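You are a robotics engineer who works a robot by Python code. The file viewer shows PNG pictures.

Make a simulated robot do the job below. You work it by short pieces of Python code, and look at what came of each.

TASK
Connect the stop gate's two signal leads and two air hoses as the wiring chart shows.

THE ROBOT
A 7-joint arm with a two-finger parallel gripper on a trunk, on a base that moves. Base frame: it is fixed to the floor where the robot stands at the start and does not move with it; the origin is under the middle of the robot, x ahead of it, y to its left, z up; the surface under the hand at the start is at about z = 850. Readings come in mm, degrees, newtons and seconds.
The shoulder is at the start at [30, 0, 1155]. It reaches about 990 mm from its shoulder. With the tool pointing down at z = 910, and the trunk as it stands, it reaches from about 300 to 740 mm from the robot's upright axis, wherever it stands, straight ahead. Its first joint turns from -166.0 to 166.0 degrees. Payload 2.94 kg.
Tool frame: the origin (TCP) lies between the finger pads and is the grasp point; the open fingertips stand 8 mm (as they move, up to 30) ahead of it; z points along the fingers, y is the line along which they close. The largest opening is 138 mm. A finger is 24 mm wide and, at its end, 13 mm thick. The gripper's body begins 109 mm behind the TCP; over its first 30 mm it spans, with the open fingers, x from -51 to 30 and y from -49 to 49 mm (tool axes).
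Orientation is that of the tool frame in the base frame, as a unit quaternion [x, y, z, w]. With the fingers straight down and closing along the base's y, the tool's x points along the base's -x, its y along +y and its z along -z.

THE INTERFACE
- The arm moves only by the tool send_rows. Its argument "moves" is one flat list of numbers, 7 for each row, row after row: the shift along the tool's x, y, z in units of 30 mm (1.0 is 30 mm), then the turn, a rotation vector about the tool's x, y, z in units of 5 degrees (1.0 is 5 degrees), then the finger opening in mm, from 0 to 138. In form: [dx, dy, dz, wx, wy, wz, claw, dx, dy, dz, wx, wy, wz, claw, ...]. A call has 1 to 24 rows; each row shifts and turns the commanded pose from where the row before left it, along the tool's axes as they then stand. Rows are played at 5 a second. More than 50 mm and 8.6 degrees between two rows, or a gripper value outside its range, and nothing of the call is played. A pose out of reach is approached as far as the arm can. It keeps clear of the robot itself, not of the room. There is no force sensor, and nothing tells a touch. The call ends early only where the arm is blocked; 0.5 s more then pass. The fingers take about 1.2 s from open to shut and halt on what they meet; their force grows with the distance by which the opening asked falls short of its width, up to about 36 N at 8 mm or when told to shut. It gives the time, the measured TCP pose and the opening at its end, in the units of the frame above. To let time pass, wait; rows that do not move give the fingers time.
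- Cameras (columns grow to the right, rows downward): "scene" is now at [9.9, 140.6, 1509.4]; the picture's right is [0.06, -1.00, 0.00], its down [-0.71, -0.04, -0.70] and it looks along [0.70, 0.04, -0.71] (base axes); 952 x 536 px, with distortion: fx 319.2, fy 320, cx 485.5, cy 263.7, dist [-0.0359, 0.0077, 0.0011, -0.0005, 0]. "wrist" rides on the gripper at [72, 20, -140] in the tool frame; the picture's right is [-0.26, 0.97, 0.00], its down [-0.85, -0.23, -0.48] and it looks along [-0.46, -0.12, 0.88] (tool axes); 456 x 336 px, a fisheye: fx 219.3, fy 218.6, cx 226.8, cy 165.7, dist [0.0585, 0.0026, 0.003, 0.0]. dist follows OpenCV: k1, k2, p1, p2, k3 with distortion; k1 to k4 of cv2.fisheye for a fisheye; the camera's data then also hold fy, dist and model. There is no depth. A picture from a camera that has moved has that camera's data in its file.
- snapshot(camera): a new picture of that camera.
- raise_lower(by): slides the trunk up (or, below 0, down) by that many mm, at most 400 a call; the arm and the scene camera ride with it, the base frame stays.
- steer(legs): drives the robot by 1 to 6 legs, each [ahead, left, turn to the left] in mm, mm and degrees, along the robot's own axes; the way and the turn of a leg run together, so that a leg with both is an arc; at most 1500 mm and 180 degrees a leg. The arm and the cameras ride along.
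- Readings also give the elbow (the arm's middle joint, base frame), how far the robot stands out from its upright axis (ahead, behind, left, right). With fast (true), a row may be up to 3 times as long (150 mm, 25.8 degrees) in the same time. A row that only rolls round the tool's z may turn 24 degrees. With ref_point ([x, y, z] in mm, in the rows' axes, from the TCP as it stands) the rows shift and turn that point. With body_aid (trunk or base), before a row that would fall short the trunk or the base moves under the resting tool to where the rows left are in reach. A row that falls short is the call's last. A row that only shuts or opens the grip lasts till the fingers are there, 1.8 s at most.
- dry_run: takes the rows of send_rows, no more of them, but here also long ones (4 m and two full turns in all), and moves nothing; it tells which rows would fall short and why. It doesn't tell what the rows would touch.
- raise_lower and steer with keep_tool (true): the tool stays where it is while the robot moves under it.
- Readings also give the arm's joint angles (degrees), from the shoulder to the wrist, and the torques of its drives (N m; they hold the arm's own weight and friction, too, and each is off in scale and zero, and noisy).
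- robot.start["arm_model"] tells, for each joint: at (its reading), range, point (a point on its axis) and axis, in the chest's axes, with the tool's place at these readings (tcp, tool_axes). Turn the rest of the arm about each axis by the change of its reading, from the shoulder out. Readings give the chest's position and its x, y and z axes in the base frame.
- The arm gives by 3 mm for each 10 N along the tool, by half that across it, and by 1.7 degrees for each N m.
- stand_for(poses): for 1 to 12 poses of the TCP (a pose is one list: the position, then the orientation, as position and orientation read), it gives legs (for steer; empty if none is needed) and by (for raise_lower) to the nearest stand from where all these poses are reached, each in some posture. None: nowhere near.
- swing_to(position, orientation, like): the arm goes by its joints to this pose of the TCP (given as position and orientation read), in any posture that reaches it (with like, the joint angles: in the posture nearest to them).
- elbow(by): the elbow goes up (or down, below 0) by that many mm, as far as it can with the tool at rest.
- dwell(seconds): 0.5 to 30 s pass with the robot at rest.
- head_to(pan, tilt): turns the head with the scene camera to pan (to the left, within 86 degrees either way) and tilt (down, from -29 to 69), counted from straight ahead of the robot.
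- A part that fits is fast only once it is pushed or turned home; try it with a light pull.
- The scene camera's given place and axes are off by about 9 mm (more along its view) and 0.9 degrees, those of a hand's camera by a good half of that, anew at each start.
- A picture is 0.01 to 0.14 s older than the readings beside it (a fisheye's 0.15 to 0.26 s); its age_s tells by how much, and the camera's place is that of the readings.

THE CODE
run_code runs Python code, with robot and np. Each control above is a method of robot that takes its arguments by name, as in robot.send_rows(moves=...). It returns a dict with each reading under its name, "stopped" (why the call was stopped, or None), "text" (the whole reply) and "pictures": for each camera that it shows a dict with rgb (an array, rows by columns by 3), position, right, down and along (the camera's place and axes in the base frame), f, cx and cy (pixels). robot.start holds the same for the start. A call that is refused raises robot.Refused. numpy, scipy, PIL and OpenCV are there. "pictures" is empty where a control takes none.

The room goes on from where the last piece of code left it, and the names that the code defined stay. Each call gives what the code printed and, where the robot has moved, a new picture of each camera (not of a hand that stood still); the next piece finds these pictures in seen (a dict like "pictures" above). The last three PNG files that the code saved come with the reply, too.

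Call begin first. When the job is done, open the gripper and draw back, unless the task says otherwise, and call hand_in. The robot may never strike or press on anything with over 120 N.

Request:
begin()

```text
The code runs in /workdir/runs/start0.
clock: 0.0
position: [400.5, 163.7, 1244.4]
orientation: [0.0, 1.0, 0.0, 0.0]
gripper_width: 138.0
joint angles: [8.3, 3.6, 34.1, 91.8, -2.0, 85.2, 26.0]
joint torques: [-0.18, -9.64, 0.2, -8.28, -0.04, 0.04, -0.1]
elbow: [82.7, 13.4, 1511.3]
trunk travel left (down, up): [-375.0, 79.0]
robot x, y, heading: [1.8, -0.8, -0.0]
stands out: [451.0, 283.0, 283.0, 283.0]
chest position: [0.7, 0.3, 1155.3]
chest axes: [[1.0, 0.0, 0.0], [0.0, 1.0, 0.0], [0.0, 0.0, 1.0]]
head pan, tilt: [3.5, 45.3]
at 0 s; pictures: scene, wrist
```

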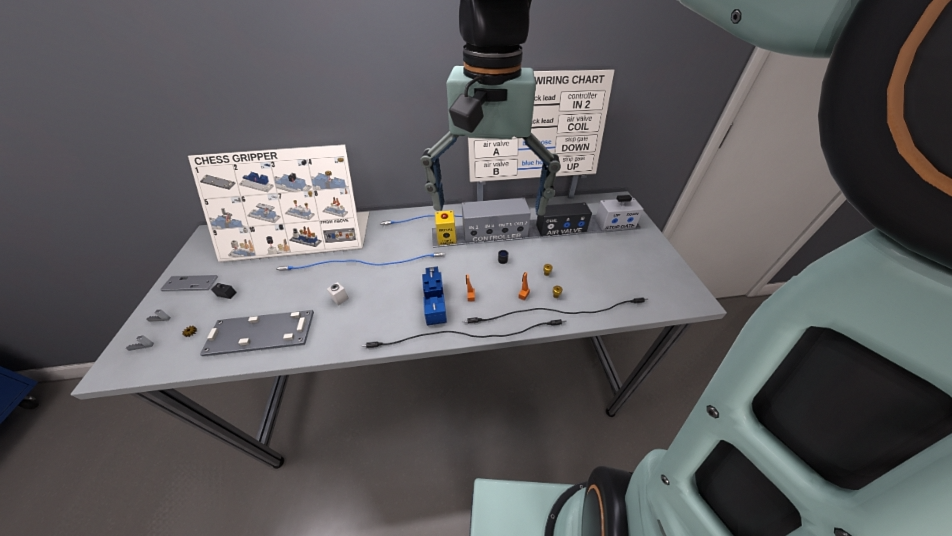

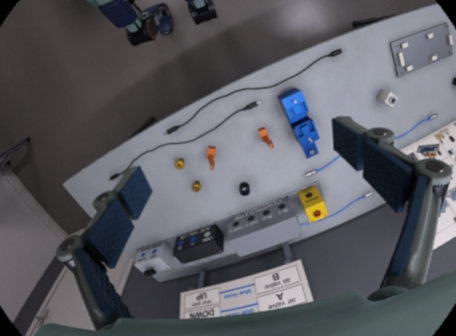

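```python
import numpy as np, cv2
from PIL import Image
s=robot.start
for k,v in s.items():
    if k!='pictures': print(k, v)
for c,p in s['pictures'].items():
    print(c,{k:(v if k!='rgb' else v.shape) for k,v in p.items()})
im=s['pictures']['scene']['rgb']
Image.fromarray(im[50:360,340:740]).resize((1600,1240),Image.LANCZOS).save('a.png')
```

```text
stopped None
text clock: 0.0
position: [400.5, 163.7, 1244.4]
orientation: [0.0, 1.0, 0.0, 0.0]
gripper_width: 138.0
joint angles: [8.3, 3.6, 34.1, 91.8, -2.0, 85.2, 26.0]
joint torques: [-0.18, -9.64, 0.2, -8.28, -0.04, 0.04, -0.1]
elbow: [82.7, 13.4, 1511.3]
trunk travel left (down, up): [-375.0, 79.0]
robot x, y, heading: [1.8, -0.8, -0.0]
stands out: [451.0, 283.0, 283.0, 283.0]
chest position: [0.7, 0.3, 1155.3]
chest axes: [[1.0, 0.0, 0.0], [0.0, 1.0, 0.0], [0.0, 0.0, 1.0]]
head pan, tilt: [3.5, 45.3]
clock 0.0
position [400.5, 163.7, 1244.4]
orientation [0.0, 1.0, 0.0, 0.0]
gripper_width 138.0
joint angles [8.3, 3.6, 34.1, 91.8, -2.0, 85.2, 26.0]
joint torques [-0.18, -9.64, 0.2, -8.28, -0.04, 0.04, -0.1]
elbow [82.7, 13.4, 1511.3]
trunk travel left (down, up) [-375.0, 79.0]
robot x, y, heading [1.8, -0.8, -0.0]
stands out [451.0, 283.0, 283.0, 283.0]
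chest position [0.7, 0.3, 1155.3]
chest axes [[1.0, 0.0, 0.0], [0.0, 1.0, 0.0], [0.0, 0.0, 1.0]]
head pan, tilt [3.5, 45.3]
arm_model {'at': [8.29, 3.63, 34.14, 91.83, -2.05, 85.17, 25.97], 'range': [[-164.0, 164.0], [-84.0, 118.0], [-147.0, 147.0], [2.0, 147.0], [-164.0, 164.0], [-115.0, 115.0], [-172.0, 172.0]], 'point': [[30.0, 0.0, -140.0], [30.0, 0.0, 0.0], [36.8, -1.0, 107.8], [83.3, 11.6, 357.5], [186.8, 60.7, 382.1], [400.0, 164.5, 362.1], [400.0, 164.5, 292.1]], 'axis': [[0.0, 0.0, -1.0], [0.1442, 0.9896, 0.0], [0.0627, -0.0091, 0.998], [-0.4349, 0.8998, 0.0355], [0.8958, 0.4363, -0.0842], [-0.4379, 0.899, -0.0001], [0.0, 0.0, -1.0]], 'slides': [False, False, False, False, False, False, False], 'tcp': [400.0, 164.5, 90.1], 'tool_axes': [[-1.0, 0.0, 0.0], [0.0, 1.0, 0.0], [0.0, 0.0, -1.0]]}
scene {'position': array([   9.9,  140.6, 1509.4]), 'right': array([ 0.0618, -0.9981,  0.    ]), 'down': array([-0.7091, -0.0439, -0.7037]), 'along': array([ 0.7024,  0.0435, -0.7104]), 'f': 319.2, 'cx': 485.5, 'cy': 263.7, 'fy': 320.0, 'dist': array([-0.0359,  0.0077,  0.0011, -0.0005,  0.    ]), 'model': 'radial', 'age_s': 0.047, 'rgb': (536, 952, 3)}
wrist {'position': array([ 327.5,  184.7, 1384.5]), 'right': array([ 2.631e-01,  9.648e-01, -1.000e-04]), 'down': array([ 0.8484, -0.2313,  0.4763]), 'along': array([ 0.4594, -0.1254, -0.8793]), 'f': 219.3, 'cx': 226.8, 'cy': 165.7, 'fy': 218.6, 'dist': array([0.0585, 0.0026, 0.003 , 0.    ]), 'model': 'fisheye', 'age_s': 0.198, 'rgb': (336, 456, 3)}
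at 0 s; pictures: a.png
```

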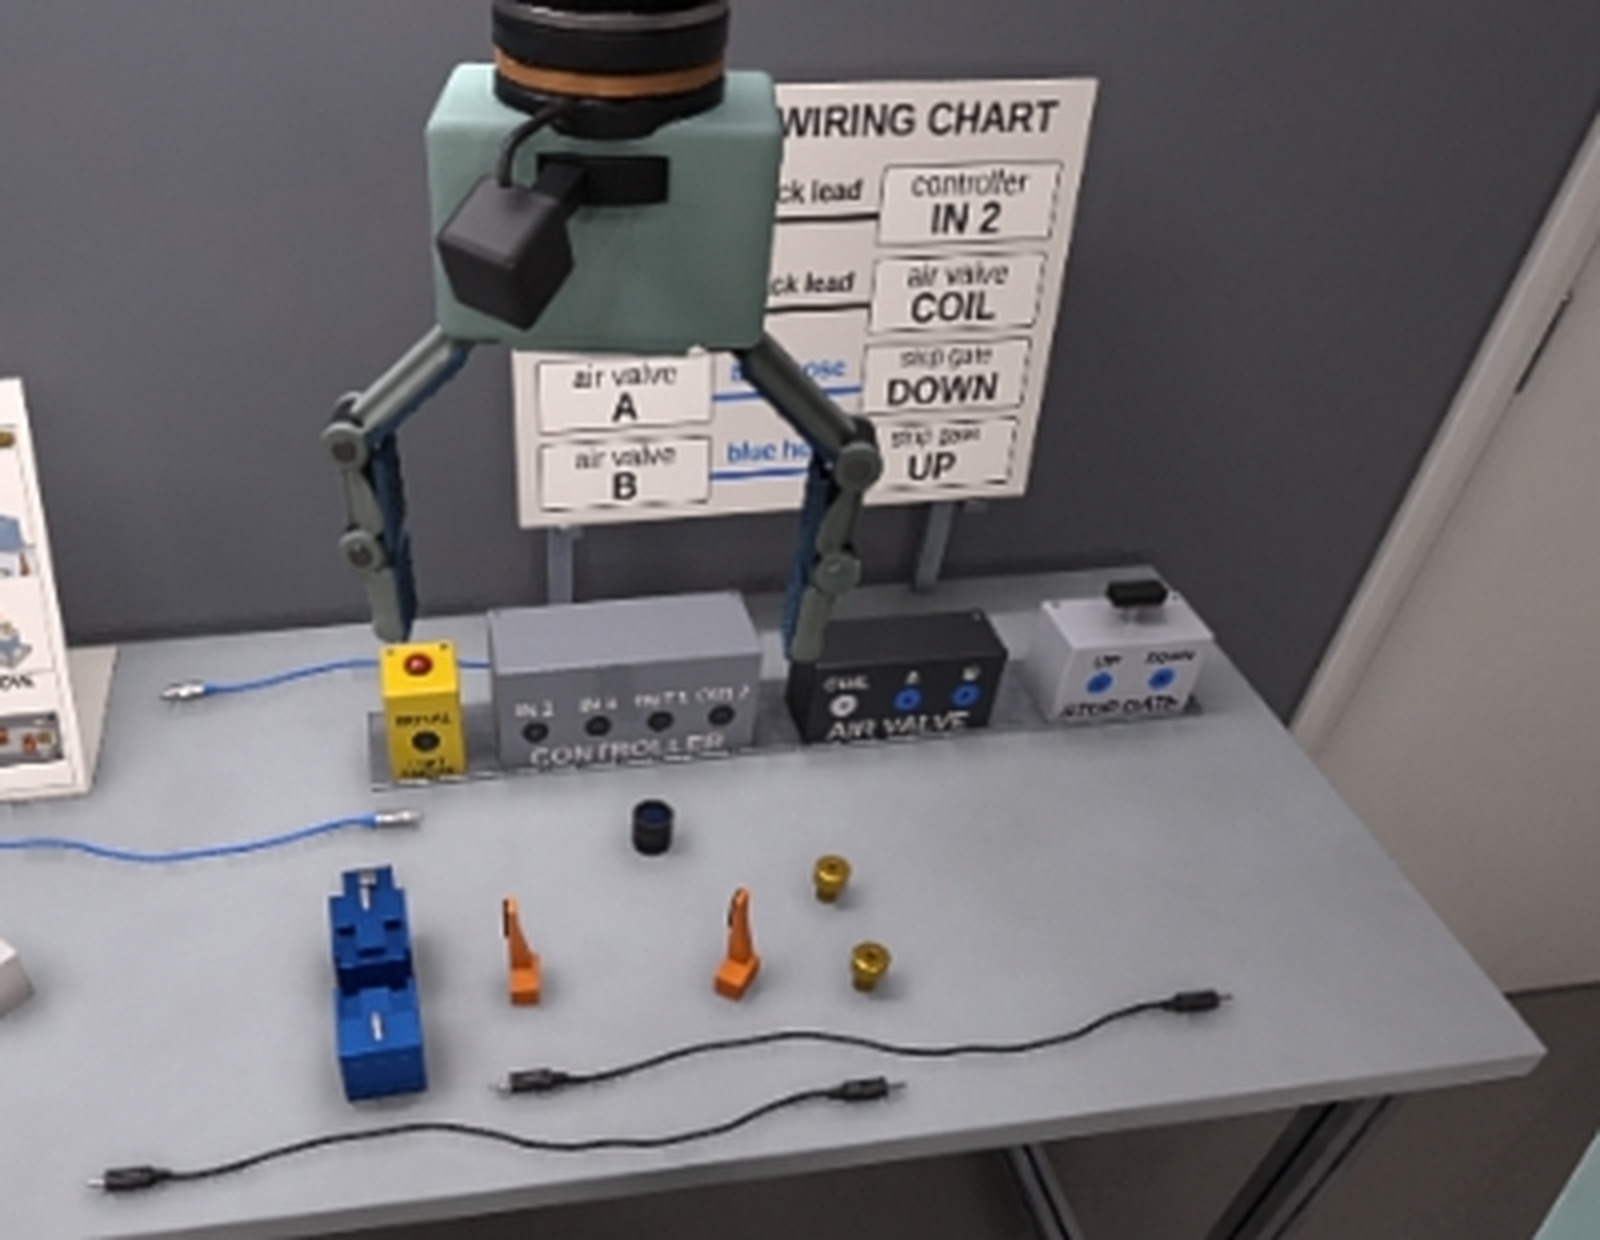

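```python
from scipy.spatial.transform import Rotation as Rot
def ray(p,u,v):
    K=np.array([[p['f'],0,p['cx']],[0,p.get('fy',p['f']),p['cy']],[0,0,1.]])
    pts=np.array([[[u,v]]],float)
    if p['model']=='fisheye':
        n=cv2.fisheye.undistortPoints(pts,K,np.array(p['dist'],float).reshape(4,1))[0,0]
    else:
        n=cv2.undistortPointsIter(pts,K,np.array(p['dist'],float),None,None,(cv2.TERM_CRITERIA_COUNT|cv2.TERM_CRITERIA_EPS,100,1e-10))[0,0]
    d=n[0]*np.array(p['right'])+n[1]*np.array(p['down'])+np.array(p['along'])
    return np.array(p['position'],float),d/np.linalg.norm(d)
def onz(p,u,v,z=850):
    o,d=ray(p,u,v); return o+d*(z-o[2])/d[2]
def proj(p,P):
    P=np.atleast_2d(np.array(P,float))-np.array(p['position'])
    c=np.stack([P@p['right'],P@p['down'],P@p['along']],1)
    K=np.array([[p['f'],0,p['cx']],[0,p.get('fy',p['f']),p['cy']],[0,0,1.]])
    if p['model']=='fisheye':
        r=np.hypot(c[:,0],c[:,1]); th=np.arctan2(r,c[:,2]); k=p['dist']
        td=th*(1+k[0]*th**2+k[1]*th**4+k[2]*th**6+k[3]*th**8)
        r=np.maximum(r,1e-9)
        return np.stack([K[0,0]*td*c[:,0]/r+K[0,2],K[1,1]*td*c[:,1]/r+K[1,2]],1)
    return cv2.projectPoints(c.reshape(-1,1,3),np.zeros(3),np.zeros(3),K,np.array(p['dist'],float))[0][:,0]
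def tri(obs):
    A=np.zeros((3,3));b=np.zeros(3);rs=[]
    for p,u,v in obs:
        o,d=ray(p,u,v);M=np.eye(3)-np.outer(d,d);A+=M;b+=M@o;rs.append((o,M))
    X=np.linalg.solve(A,b)
    return X,[float(np.linalg.norm(M@(X-o))) for o,M in rs]
def crop(p,x0,y0,x1,y1,sc,name,grid=0):
    im=p['rgb'] if isinstance(p,dict) else p
    c=cv2.resize(im[y0:y1,x0:x1],None,fx=sc,fy=sc,interpolation=cv2.INTER_CUBIC)
    if grid:
        c=c.copy()
        for x in range((x0//grid+1)*grid,x1,grid):
            X=int((x-x0+.5)*sc); cv2.line(c,(X,0),(X,12),(255,255,0),1); cv2.putText(c,str(x),(X-12,24),0,.4,(255,255,0),1)
        for y in range((y0//grid+1)*grid,y1,grid):
            Y=int((y-y0+.5)*sc); cv2.line(c,(0,Y),(12,Y),(255,255,0),1); cv2.putText(c,str(y),(14,Y+4),0,.4,(255,255,0),1)
    Image.fromarray(c).save(name); return c
np.set_printoptions(precision=1,suppress=True,linewidth=160)
S0=s['pictures']['scene'];W0=s['pictures']['wrist']
for n,(u,v) in dict(tFL=(72,394),tFR=(726,313),tBR=(629,192),lead1a=(372,345),lead1b=(556,323),lead2a=(474,320),lead2b=(639,300),hose1a=(283,268),hose1b=(438,255),hose2a=(385,223),sens=(447,245),ctrlL=(466,242),ctrlR=(528,237),valveL=(541,235),valveR=(587,232),gateL=(604,231),gateR=(638,228),blk=(503,262),o1=(471,300),o2=(523,298),b1=(547,275),b2=(557,297),blue=(436,324),blue2=(432,275)).items():
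    print(n,onz(S0,u,v))
```

```text
tFL [ 219.8 1037.1  850. ]
tFR [ 523.4 -446.7  850. ]
tBR [1076.3 -337.8  850. ]
lead1a [379.8 428.9 850. ]
lead1b [468.  -5. 850.]
lead2a [464.7 197.3 850. ]
lead2b [ 553.1 -231.2  850. ]
hose1a [608.6 767.5 850. ]
hose1b [689.6 325.  850. ]
hose2a [832.  528.1 850. ]
sens [735.5 304.7 850. ]
ctrlL [753.  247.5 850. ]
ctrlR [789.   53.7 850. ]
valveL [801.5  11.8 850. ]
valveR [ 826.4 -138.5  850. ]
gateL [ 835.2 -195.1  850. ]
gateR [ 858.7 -311.8  850. ]
blk [672.  130.3 850. ]
o1 [526.5 210.6 850. ]
o2 [541.6  74.7 850. ]
b1 [628.1   5.5 850. ]
b2 [550.4 -15.2 850. ]
blue [447.1 289.4 850. ]
blue2 [608.1 328.4 850. ]
at 0 s; pictures: none, as the robot has not moved
```

```python
ST={'r':s}
def upd(r):
    if 'position' in r: ST['r']=r
    if r.get('stopped'): print('STOPPED:',r['stopped'])
    return r
def cur():
    r=ST['r']; return np.array(r['position'],float),Rot.from_quat(r['orientation']).as_matrix()
ST['grip']=138
def mkrows(p0,R0,p1,R1,grip,step=40,rstep=7):
    rv=Rot.from_matrix(R0.T@R1).as_rotvec()
    n=max(1,int(np.ceil(max(np.linalg.norm(p1-p0)/step,np.degrees(np.linalg.norm(rv))/rstep)-1e-6)))
    rows=[];R=R0.copy()
    for i in range(n):
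        d=R.T@((p1-p0)/n)
        rows.append(list(d/30)+list(np.degrees(rv/n)/5)+[grip])
        R=R@Rot.from_rotvec(rv/n).as_matrix()
    return rows
def play(rows,**kw):
    r=None
    for i in range(0,len(rows),24):
        r=upd(robot.send_rows(moves=[float(x) for row in rows[i:i+24] for x in row],**kw))
        if r.get('stopped'): break
    return r
def go(p=None,R=None,grip=None,step=40,rstep=7,**kw):
    p0,R0=cur()
    if grip is not None: ST['grip']=grip
    p1=p0 if p is None else np.array(p,float); R1=R0 if R is None else R
    r=play(mkrows(p0,R0,p1,R1,ST['grip'],step,rstep),**kw)
    return r
def show(r=None):
    r=r or ST['r']
    print('t',r['clock'],'p',r['position'],'q',r['orientation'],'w',r['gripper_width'],'j',r['joint angles'],'base',r['robot x, y, heading'],'chest',r['chest position'])
r=go([380,400,1150]);show()
print(r['text'])
p=robot.snapshot(camera='scene'); print(p.keys())
p=p['pictures']['scene']
crop(p,440,50,660,260,6,'a.png')
```

```text
t 1.9 p [379.4, 400.9, 1152.1] q [0.002, 1.0, -0.003, 0.0] w 138.0 j [-23.5, 29.2, 38.4, 77.6, -18.1, 79.6, 61.7] base [1.8, -0.8, -0.0] chest [0.5, -0.0, 1155.3]
clock: 1.9
position: [379.4, 400.9, 1152.1]
orientation: [0.002, 1.0, -0.003, 0.0]
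gripper_width: 138.0
joint angles: [-23.5, 29.2, 38.4, 77.6, -18.1, 79.6, 61.7]
joint torques: [0.0, -16.66, 3.03, -8.13, 0.05, 0.04, -0.1]
elbow: [203.4, 101.0, 1453.8]
joints allow a turn about the tool's z of: [120.0, -260.0]
trunk travel left (down, up): [-375.0, 79.0]
robot x, y, heading: [1.8, -0.8, -0.0]
stands out: [430.0, 283.0, 493.0, 283.0]
chest position: [0.5, -0.0, 1155.3]
chest axes: [[1.0, 0.0, 0.0002], [0.0, 1.0, 0.0003], [-0.0002, -0.0003, 1.0]]
head pan, tilt: [3.5, 45.3]
dict_keys(['stopped', 'text', 'taken', 'pictures'])
at 2 s; pictures: scene, wrist, a.png
```

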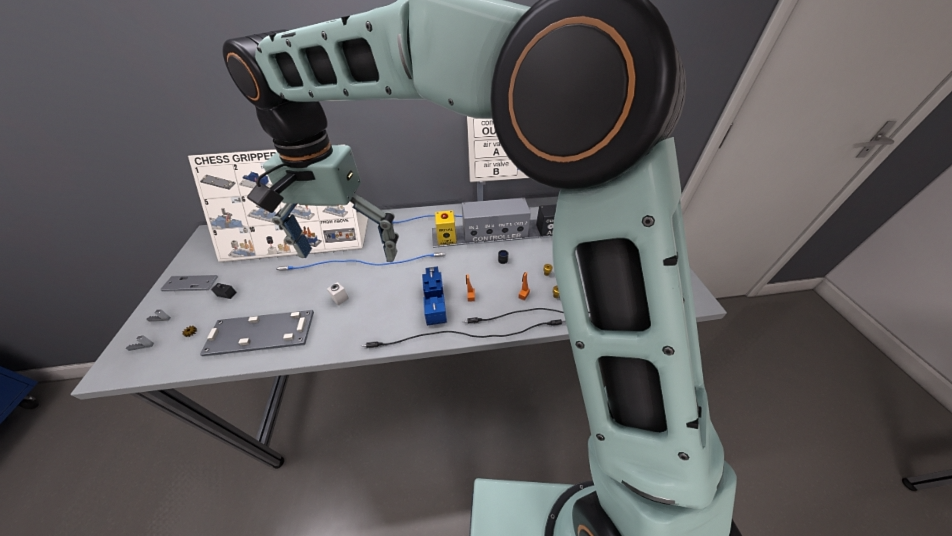

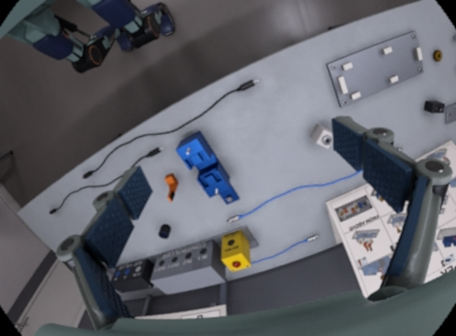

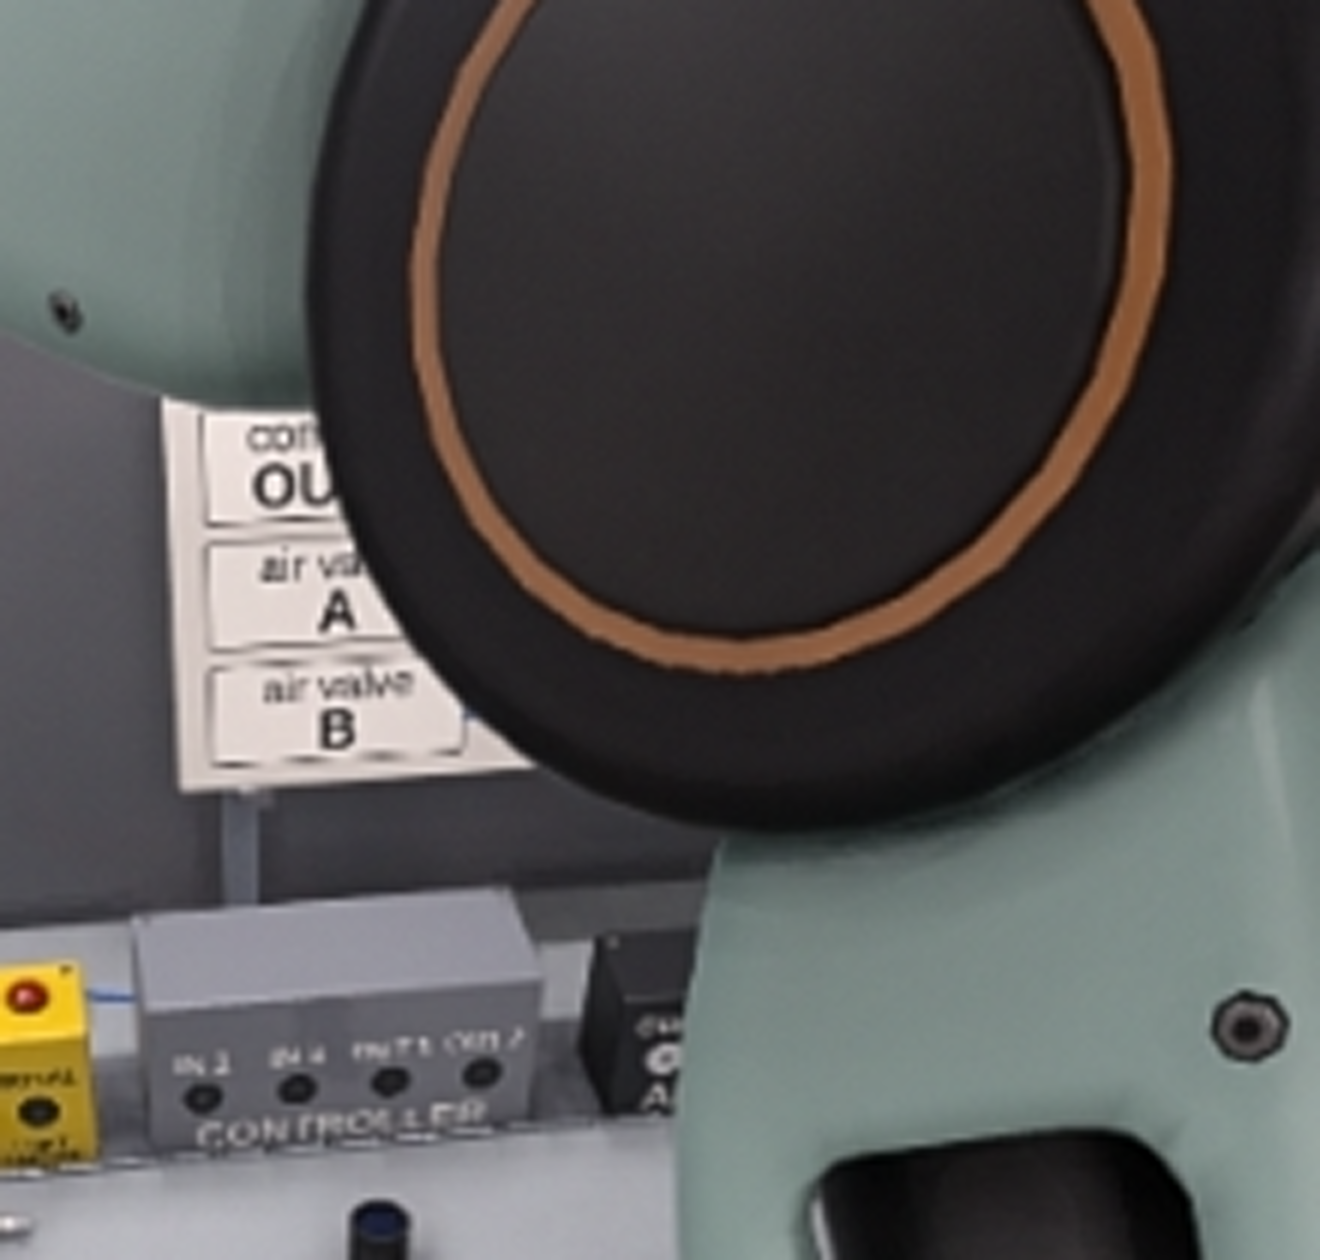

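```python
r=go([400,-150,1180]);show()
p=robot.snapshot(camera='scene')['pictures']['scene']; S1=p
crop(p,420,50,660,260,6,'a.png')
```

```text
t 5.7 p [403.2, -152.1, 1176.8] q [0.0, 1.0, 0.002, -0.002] w 138.0 j [16.7, 3.6, -6.1, 102.4, 0.7, 74.2, -22.9] base [1.8, -0.8, -0.0] chest [0.6, 0.5, 1155.1]
at 6 s; pictures: scene, wrist, a.png
```

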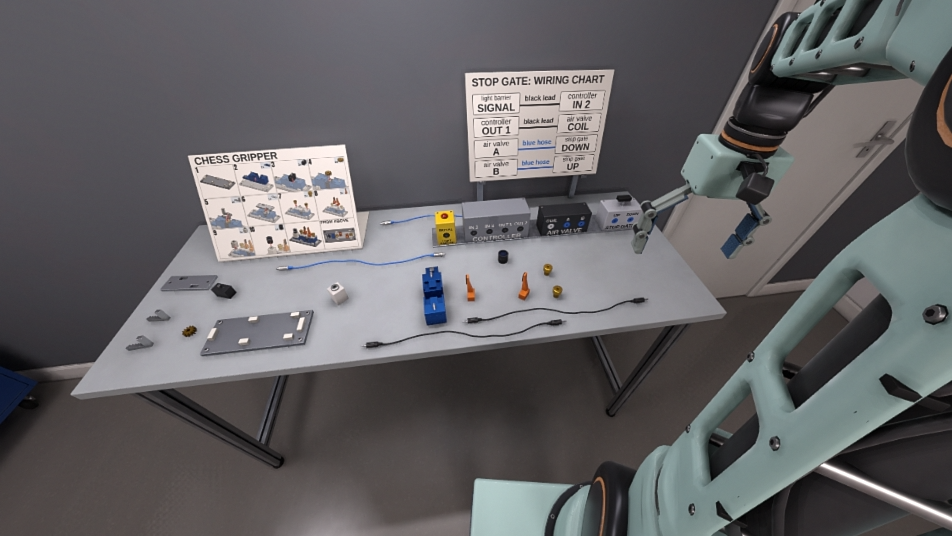

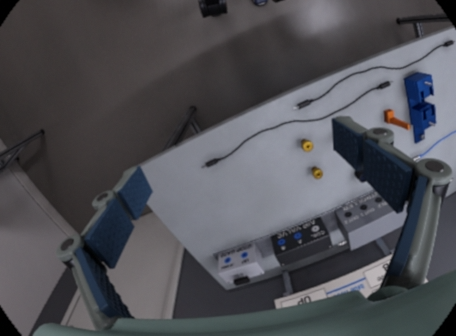

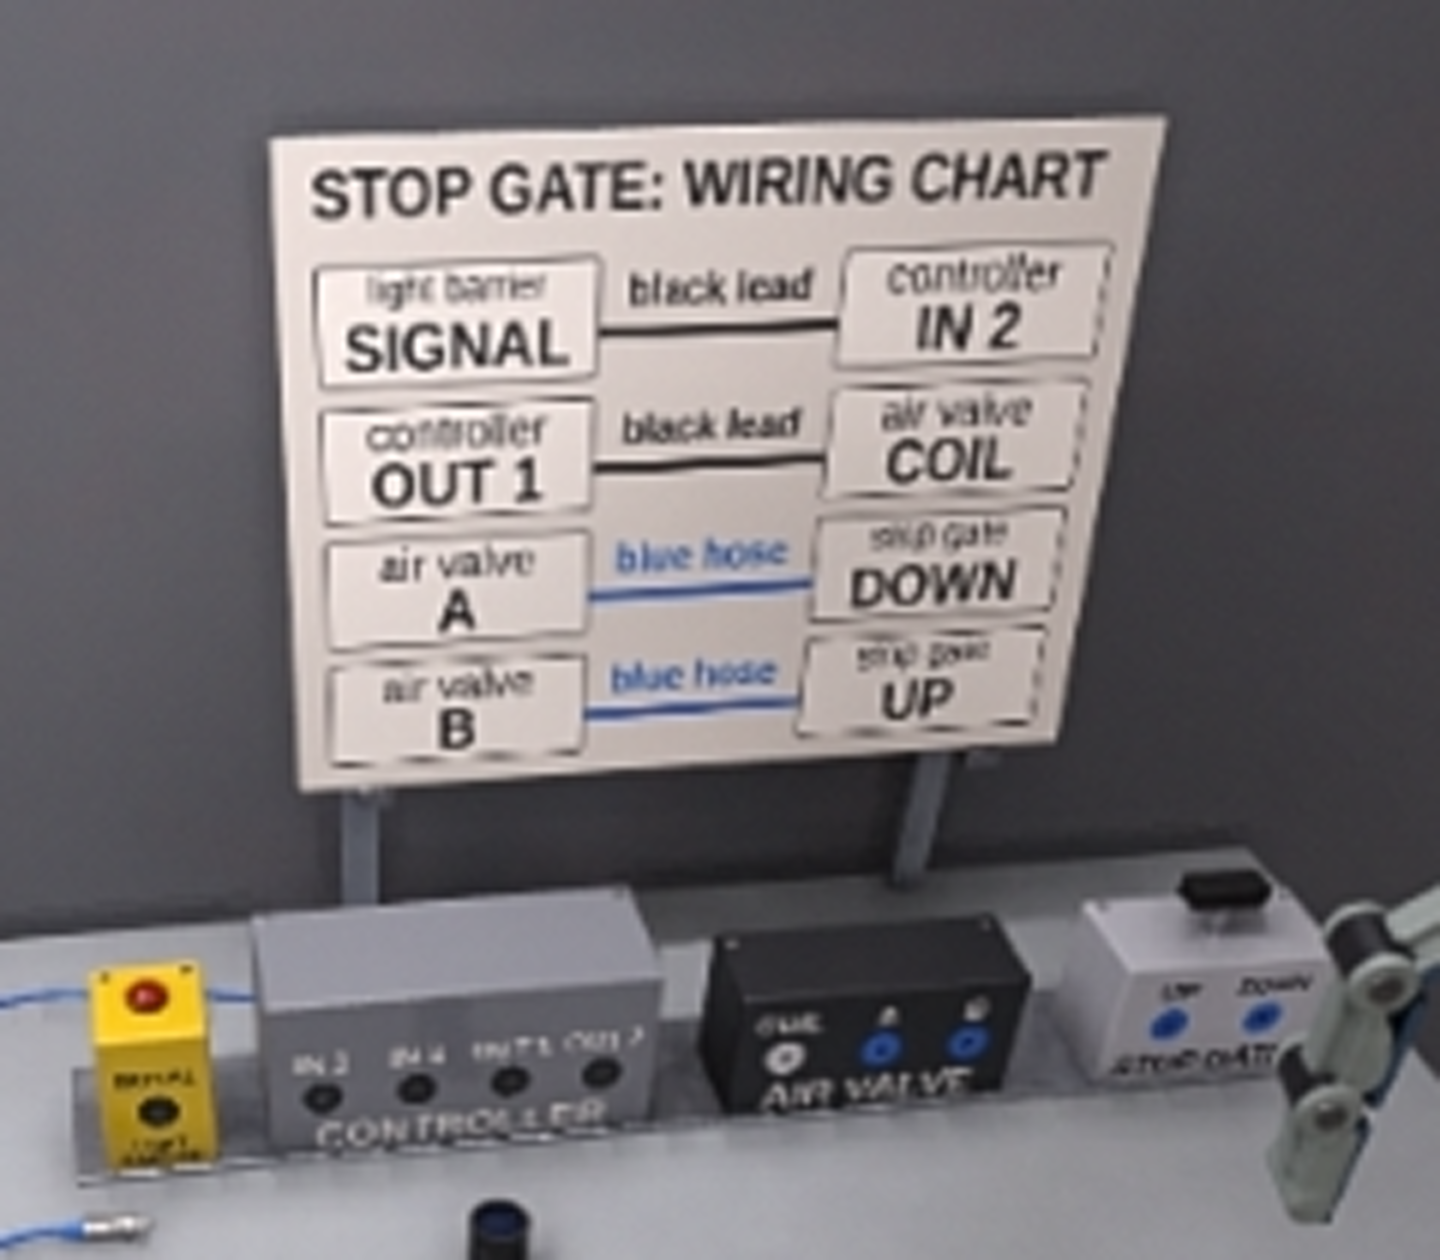

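```python
import time; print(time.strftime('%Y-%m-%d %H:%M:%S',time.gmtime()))
print(ST['r']['text'])
Rd=np.diag([-1.,1,-1])
def Rz(a): return Rot.from_euler('z',a,degrees=True).as_matrix()
def Ry(a): return Rot.from_euler('y',a,degrees=True).as_matrix()
def Rx(a): return Rot.from_euler('x',a,degrees=True).as_matrix()
r=go([500,-150,1180],Rz(150)@Rd);show()
crop(r['pictures']['wrist'],0,0,456,336,3,'a.png')
```

```text
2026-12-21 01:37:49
clock: 5.7
position: [403.2, -152.1, 1176.8]
orientation: [0.0, 1.0, 0.002, -0.002]
gripper_width: 138.0
joint angles: [16.7, 3.6, -6.1, 102.4, 0.7, 74.2, -22.9]
joint torques: [-0.46, -11.32, 0.13, -7.98, -0.08, -0.04, -0.04]
elbow: [81.4, -20.3, 1512.8]
joints allow a turn about the tool's z of: [190.0, -150.0]
trunk travel left (down, up): [-375.0, 79.0]
robot x, y, heading: [1.8, -0.8, -0.0]
stands out: [453.0, 283.0, 283.0, 283.0]
chest position: [0.6, 0.5, 1155.1]
chest axes: [[1.0, 0.0, 0.0001], [0.0, 1.0, -0.0002], [-0.0001, 0.0002, 1.0]]
head pan, tilt: [3.5, 45.3]
t 10.5 p [499.0, -147.6, 1180.6] q [0.967, -0.256, 0.001, 0.004] w 138.0 j [20.9, 17.6, 4.7, 83.9, -1.8, 78.4, -166.3] base [1.8, -0.8, -0.0] chest [0.7, 0.3, 1154.8]
Traceback (most recent call last):
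  File "code5", line 9, in <module>
    crop(r['pictures']['wrist'],0,0,456,336,3,'a.png')
         ~~~~~~~~~~~~~^^^^^^^^^
KeyError: 'wrist'
at 11 s; pictures: scene, wrist
```

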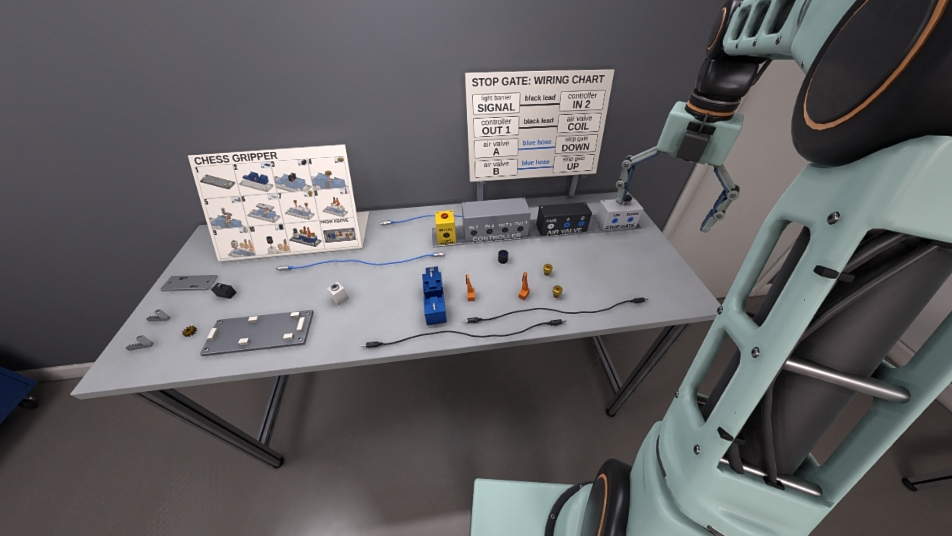

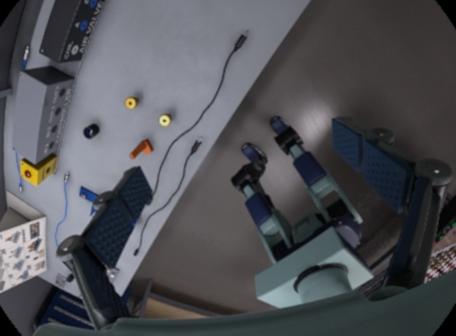

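```python
def snap(c='wrist'):
    p=robot.snapshot(camera=c)['pictures'][c]
    p['tcp']=cur(); return p
W1=snap();S2=snap('scene')
crop(W1,200,100,456,336,5,'a.png',grid=20)
print(tri([(S2,474,479),(W1,256,277)]))
print(tri([(S2,474,479),(W1,331,227)]))
print(tri([(S2,474,479),(W1,257,298)]))
```

```text
(array([101.8, 149.6, 956. ]), [16.45613355186048, 16.456133551860404])
(array([ 95.3,  22.7, 937.7]), [142.6079721494269, 142.60797214942684])
(array([  93.5,  152.6, 1019.4]), [10.012001637656562, 10.01200163765655])
at 11 s; pictures: a.png
```

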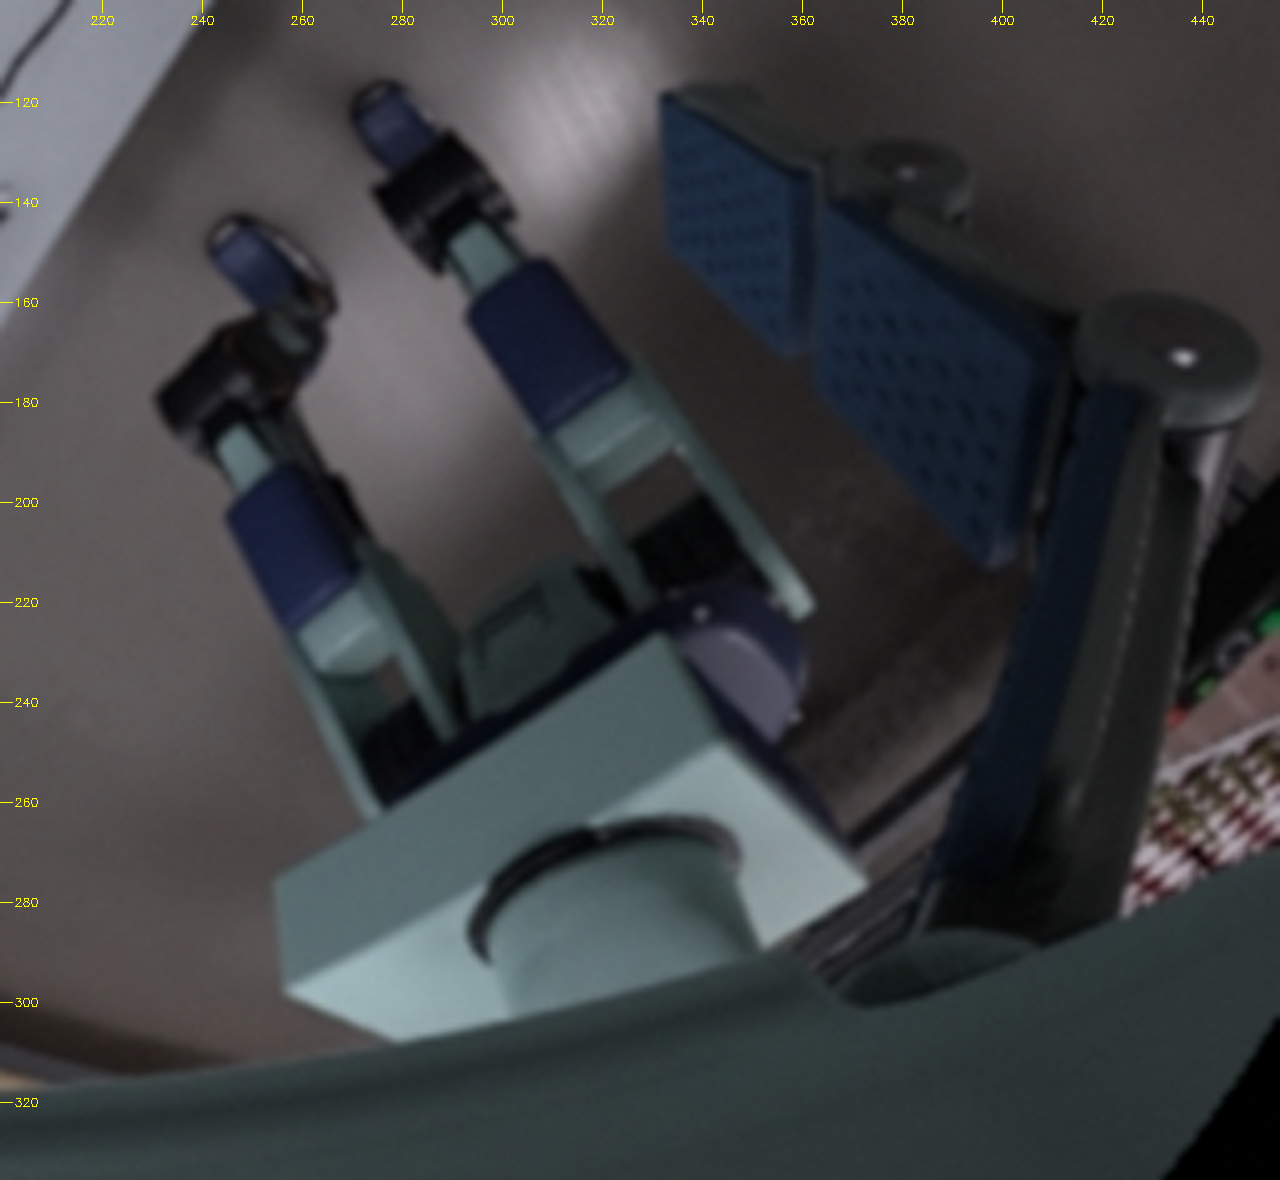

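```python
TH=11.5
T=Rz(TH)
def tf(P): return T.T@np.array(P,float)   # base -> table frame
def bf(P): return T@np.array(P,float)
for n,(u,v,z) in dict(legR=(610,415,0),legL=(280,466,0),tFL=(72,394,850),tFR=(726,313,850),tBR=(629,192,850)).items(): print(n,tf(onz(S2,u,v,z)))
r=go([450,-100,1180],Rd);show()
r=upd(robot.steer(legs=[[0,0,TH],[110,-150,0]]));show();print(r['text'])
```

```text
legR [ 478.6 -500.7    0. ]
legL [469.7 936.4   0. ]
tFL [421.8 971.7 850. ]
tFR [ 423.5 -541.6  850. ]
tBR [ 986.7 -545.3  850. ]
t 15.3 p [448.8, -99.5, 1179.6] q [0.004, 1.0, 0.002, 0.004] w 138.0 j [5.3, 7.8, -9.4, 96.8, 1.6, 75.0, -14.5] base [1.8, -0.8, -0.0] chest [0.6, 0.0, 1153.9]
t 18.1 p [598.3, -129.0, 1178.7] q [-0.101, 0.995, 0.002, 0.004] w 138.0 j [5.3, 7.9, -9.4, 96.7, 1.7, 75.1, -14.8] base [141.6, -124.3, 11.7] chest [137.1, -123.3, 1154.0]
clock: 18.1
position: [598.3, -129.0, 1178.7]
orientation: [-0.101, 0.995, 0.002, 0.004]
gripper_width: 138.0
joint angles: [5.3, 7.9, -9.4, 96.7, 1.7, 75.1, -14.8]
joint torques: [-0.27, -12.65, -0.05, -7.98, -0.12, -0.05, -0.01]
elbow: [248.4, -114.0, 1505.8]
trunk travel left (down, up): [-374.0, 79.0]
robot x, y, heading: [141.6, -124.3, 11.7]
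stands out: [500.0, 283.0, 283.0, 283.0]
chest position: [137.1, -123.3, 1154.0]
chest axes: [[0.9793, 0.2025, 0.0002], [-0.2025, 0.9793, -0.0002], [-0.0002, 0.0002, 1.0]]
head pan, tilt: [3.5, 45.3]
at 18 s; pictures: scene, wrist
```

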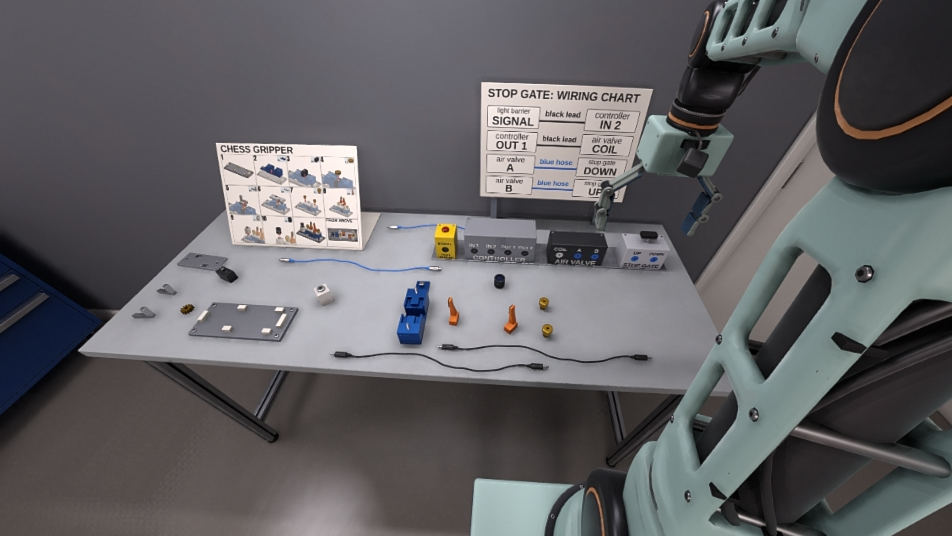

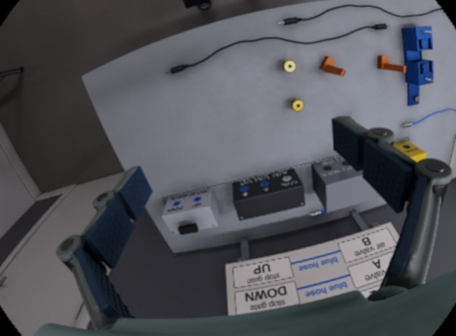

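```python
def cur():
    r=ST['r']; return tf(r['position']),T.T@Rot.from_quat(r['orientation']).as_matrix()
def conv(p):
    q=dict(p)
    for k in ['position','right','down','along']: q[k]=tf(p[k])
    return q
def snap(c='wrist'):
    p=conv(robot.snapshot(camera=c)['pictures'][c]); p['tcp']=cur(); p['joints']=ST['r']['joint angles']; p['w']=ST['r']['gripper_width']; return p
def ypr(R): return Rot.from_matrix(R@Rd.T).as_euler('ZYX',degrees=True)*np.array([1,-1,1])
def ori(yaw=0,tilt=0,roll=0): return Rz(yaw)@Ry(-tilt)@Rx(roll)@Rd   # tilt>0: fingers lean toward the tool's -x (forward)
def show(r=None):
    r=r or ST['r'];p,R=cur()
    b=r['robot x, y, heading']
    print('t',r['clock'],'p',p,'yaw,tilt,roll',ypr(R),'w',r['gripper_width'],'j',r['joint angles'],'base',tf([b[0],b[1],0])[:2],round(b[2]-TH,1),'chest z',r['chest position'][2])
def dwell(t=0.5): return upd(robot.dwell(seconds=t))
print(ori(0,30)[:,2])
SV=[]
for y in [-380,-250,-100,50]:
    go([700,y,975],ori(0,30));dwell();show();SV.append(snap())
def mont(ps,name,sc=2,cols=2,rot=True):
    ims=[cv2.resize(p['rgb'][::-1,::-1] if rot else p['rgb'],None,fx=sc,fy=sc,interpolation=cv2.INTER_CUBIC) for p in ps]
    while len(ims)%cols: ims.append(ims[0]*0)
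    Image.fromarray(np.vstack([np.hstack(ims[i:i+cols]) for i in range(0,len(ims),cols)])).save(name)
mont(SV,'a.png')
```

```text
[ 0.5  0.  -0.9]
t 20.7 p [ 700.2 -383.   976.8] yaw,tilt,roll [-0.4 30.  -0.1] w 138.0 j [33.0, 31.7, 4.9, 104.7, 34.7, 20.2, -59.1] base [ 114.2 -150.3] 0.2 chest z 1153.9
t 22.3 p [ 698.5 -250.5  973.9] yaw,tilt,roll [ 0.2 30.2 -0.1] w 138.0 j [14.9, 26.2, 1.5, 115.2, 33.6, 11.0, -45.2] base [ 114.2 -150.3] 0.2 chest z 1153.9
t 24.0 p [ 698.3 -100.   975.2] yaw,tilt,roll [ 0.2 30.2 -0.1] w 138.0 j [-22.5, 26.1, -19.1, 117.2, 29.3, 9.1, -20.3] base [ 114.2 -150.3] 0.2 chest z 1153.9
t 25.8 p [701.1  50.1 976.2] yaw,tilt,roll [-0.1 29.6  0.1] w 138.0 j [-53.6, 35.2, -37.0, 107.9, 26.6, 16.9, 3.3] base [ 114.2 -150.3] 0.2 chest z 1153.9
at 26 s; pictures: scene, wrist, a.png
```

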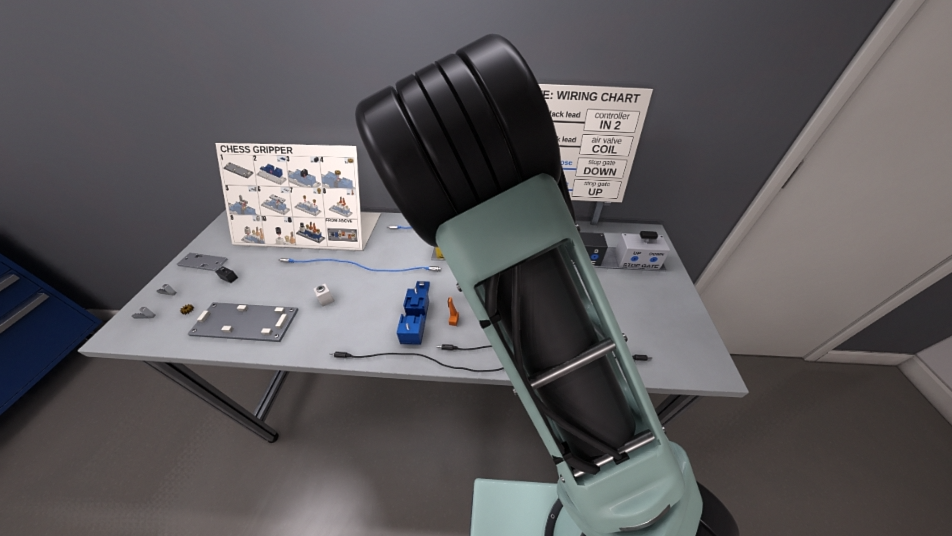

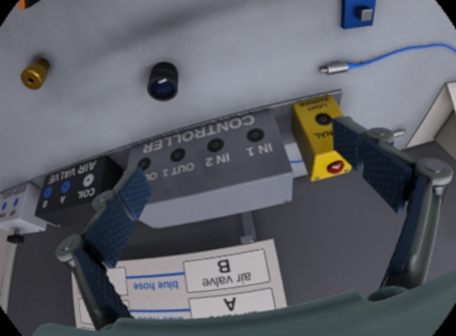

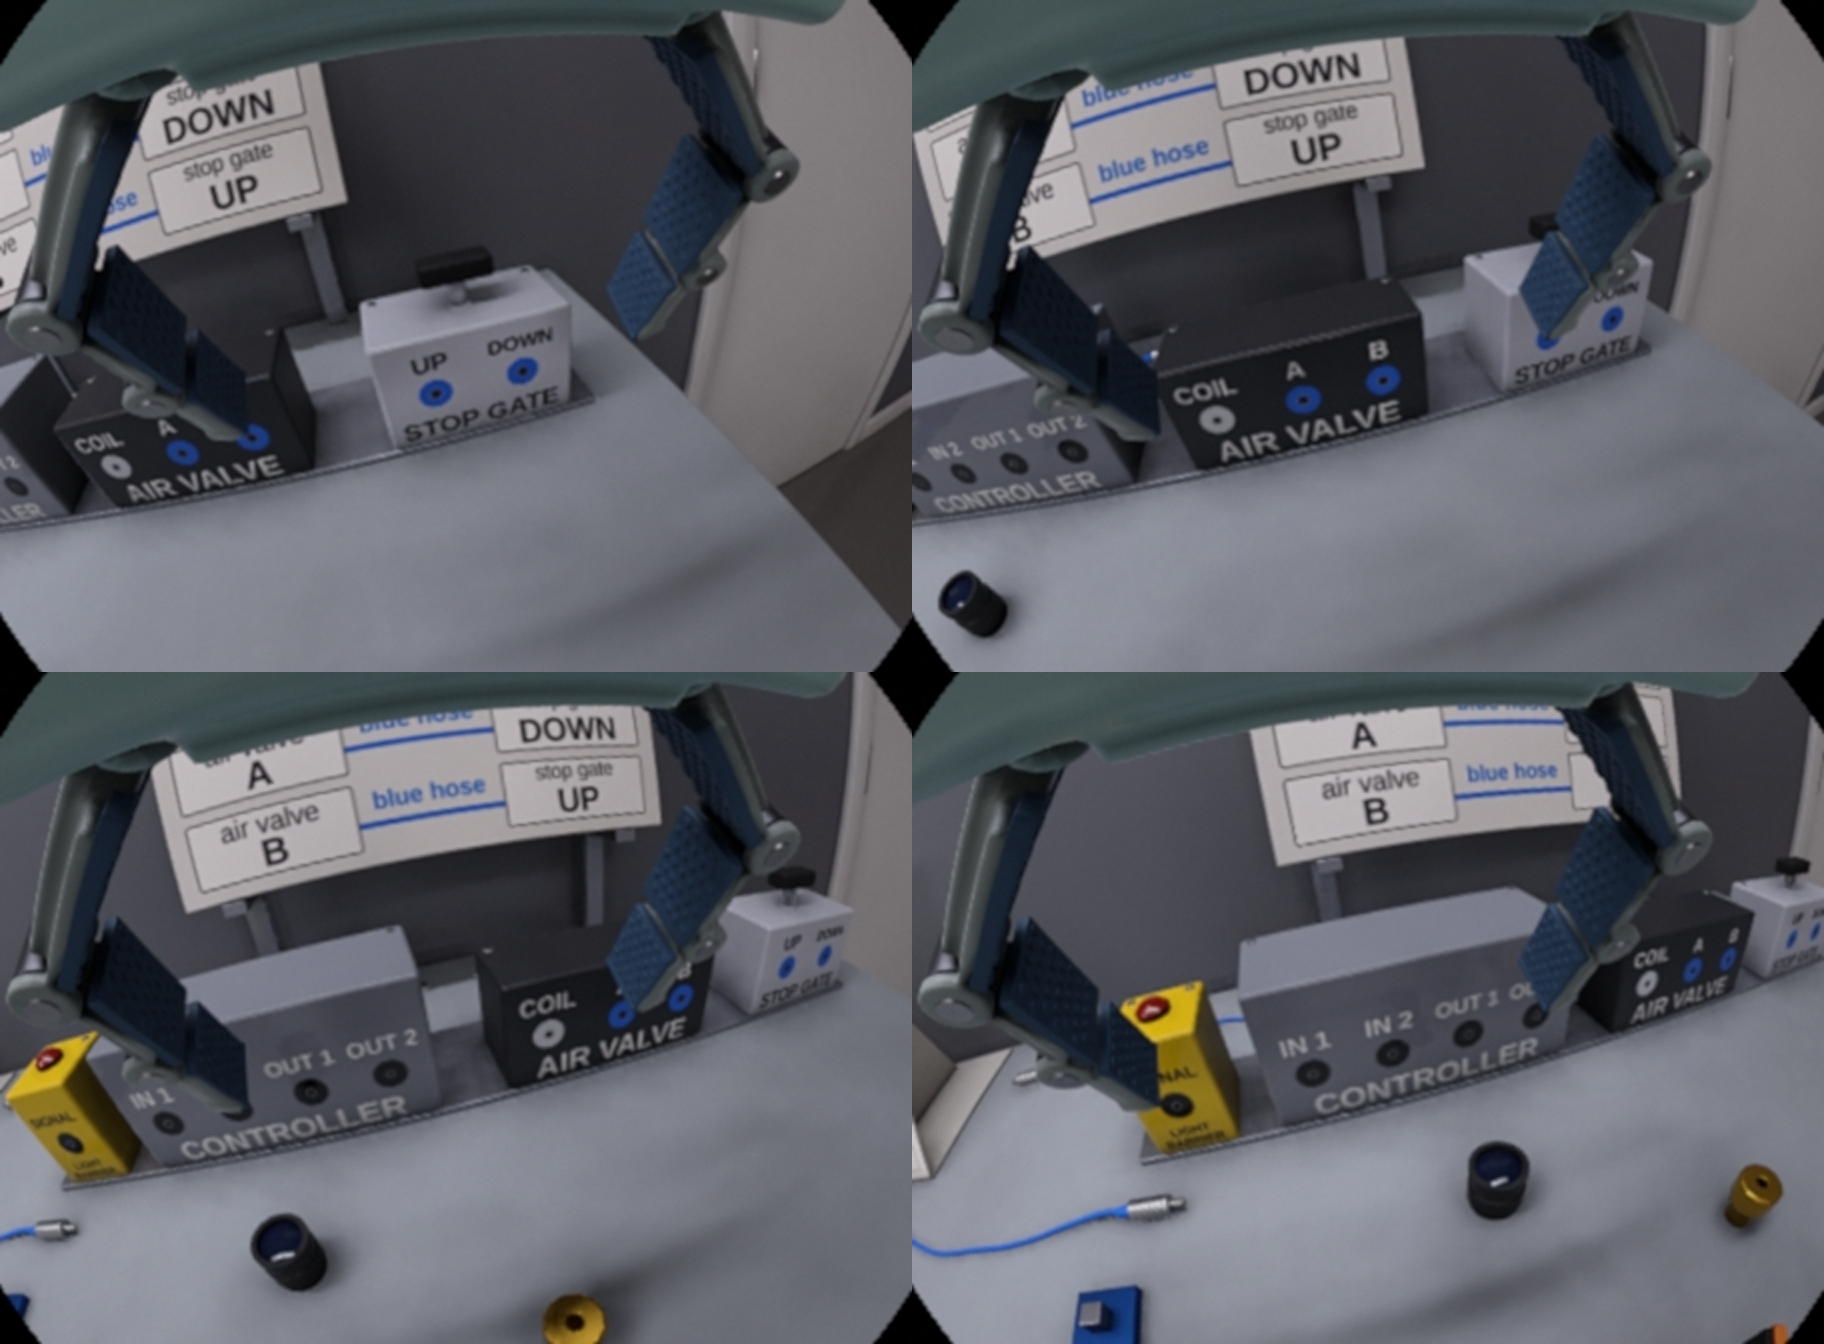

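```python
def m2i(X,Y,sc=2):
    W,H=456*sc,336*sc
    return 455-(((X%W)+.5)/sc-.5),335-(((Y%H)+.5)/sc-.5)
ob={'SIG':[(2,69,1143),(3,1177,1105)],'IN1':[(2,168,1123),(3,1312,1073),(1,920,482)],'IN2':[(3,1392,1053),(1,963,474)],'OUT1':[(1,1014,464),(2,311,1092),(3,1467,1033)],'OUT2':[(0,16,487),(1,1072,452),(2,390,1074)],
'COIL':[(0,117,467),(1,1217,420),(2,549,1034),(3,1647,984)],'A':[(0,183,453),(1,1303,400),(2,622,1015),(3,1693,970)],'B':[(0,253,438),(1,1383,380),(2,680,997),(3,1728,960)],'UP':[(0,436,393),(2,787,967),(3,1792,939)],'DOWN':[(0,522,371),(1,1612,319),(2,825,955),(3,1816,932)]}
SK={}
for k,l in ob.items():
    X,e=tri([(SV[i],*m2i(x,y)) for i,x,y in l]);SK[k]=X;print(k,X,np.array(e))
for p in SV:
    tp,R=p['tcp']; print(R.T@(p['position']-tp), np.round(R.T@p['right'],4).tolist(),np.round(R.T@p['along'],4).tolist())
# test of zero rows
for i in range(4):
    play([[0,0,0,0,0,0,138]]);show()
for i in range(3):
    dwell();show()
```

```text
SIG [763.9 159.9 904.3] [0.1 0.1]
IN1 [767.6  78.6 901.2] [0.4 0.5 0.7]
IN2 [767.4  30.1 901.2] [0.6 0.6]
OUT1 [768.1 -18.1 900.8] [0.8 0.1 0.8]
OUT2 [767.5 -66.5 900.9] [0.1 0.2 0.1]
COIL [ 768.3 -165.3  900.5] [0.1 0.1 0.2 0.2]
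A [ 768.1 -217.4  900.7] [0.2 0.2 0.4 0.3]
B [ 768.8 -265.5  900.4] [0.3 0.3 0.7 0.4]
UP [ 768.8 -378.1  900.9] [0.1 0.4 0.2]
DOWN [ 768.3 -431.3  901.2] [0.1 0.1 0.4 0.4]
[  72.1   18.2 -139.2] [-0.2621, 0.9651, -0.001] [-0.4596, -0.1239, 0.8794]
[  71.5   19.2 -139.7] [-0.2618, 0.9651, 0.0005] [-0.4578, -0.1245, 0.8803]
[  72.2   18.9 -140.9] [-0.2628, 0.9649, 0.0001] [-0.4584, -0.1249, 0.88]
[  72.5   18.9 -141. ] [-0.2601, 0.9656, -0.0018] [-0.4593, -0.122, 0.8799]
t 26.1 p [701.1  50.1 976.2] yaw,tilt,roll [-0.  29.6  0.2] w 138.0 j [-53.6, 35.2, -37.0, 107.9, 26.6, 16.9, 3.3] base [ 114.2 -150.3] 0.2 chest z 1153.9
t 26.4 p [701.1  50.1 976.2] yaw,tilt,roll [-0.  29.6  0.2] w 138.0 j [-53.6, 35.2, -37.0, 107.9, 26.6, 16.9, 3.3] base [ 114.2 -150.3] 0.2 chest z 1153.9
t 26.7 p [701.1  50.1 976.2] yaw,tilt,roll [-0.1 29.6  0.1] w 138.0 j [-53.6, 35.2, -37.0, 107.9, 26.6, 16.9, 3.3] base [ 114.2 -150.3] 0.2 chest z 1153.9
t 27.0 p [701.1  50.1 976.2] yaw,tilt,roll [-0.1 29.6  0.1] w 138.0 j [-53.6, 35.2, -37.0, 107.9, 26.6, 16.9, 3.3] base [ 114.2 -150.3] 0.2 chest z 1153.9
t 27.5 p [701.1  50.1 976.1] yaw,tilt,roll [-0.1 29.6  0.1] w 138.0 j [-53.6, 35.2, -37.0, 107.9, 26.6, 16.9, 3.3] base [ 114.2 -150.3] 0.2 chest z 1153.9
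t 28.0 p [701.1  50.1 976.1] yaw,tilt,roll [-0.1 29.6  0.1] w 138.0 j [-53.6, 35.2, -37.0, 107.9, 26.6, 16.9, 3.3] base [ 114.2 -150.3] 0.2 chest z 1153.9
t 28.5 p [701.1  50.1 976.2] yaw,tilt,roll [-0.1 29.6  0.1] w 138.0 j [-53.6, 35.2, -37.0, 107.9, 26.6, 16.9, 3.3] base [ 114.2 -150.3] 0.2 chest z 1153.9
at 29 s; pictures: scene, wrist
```

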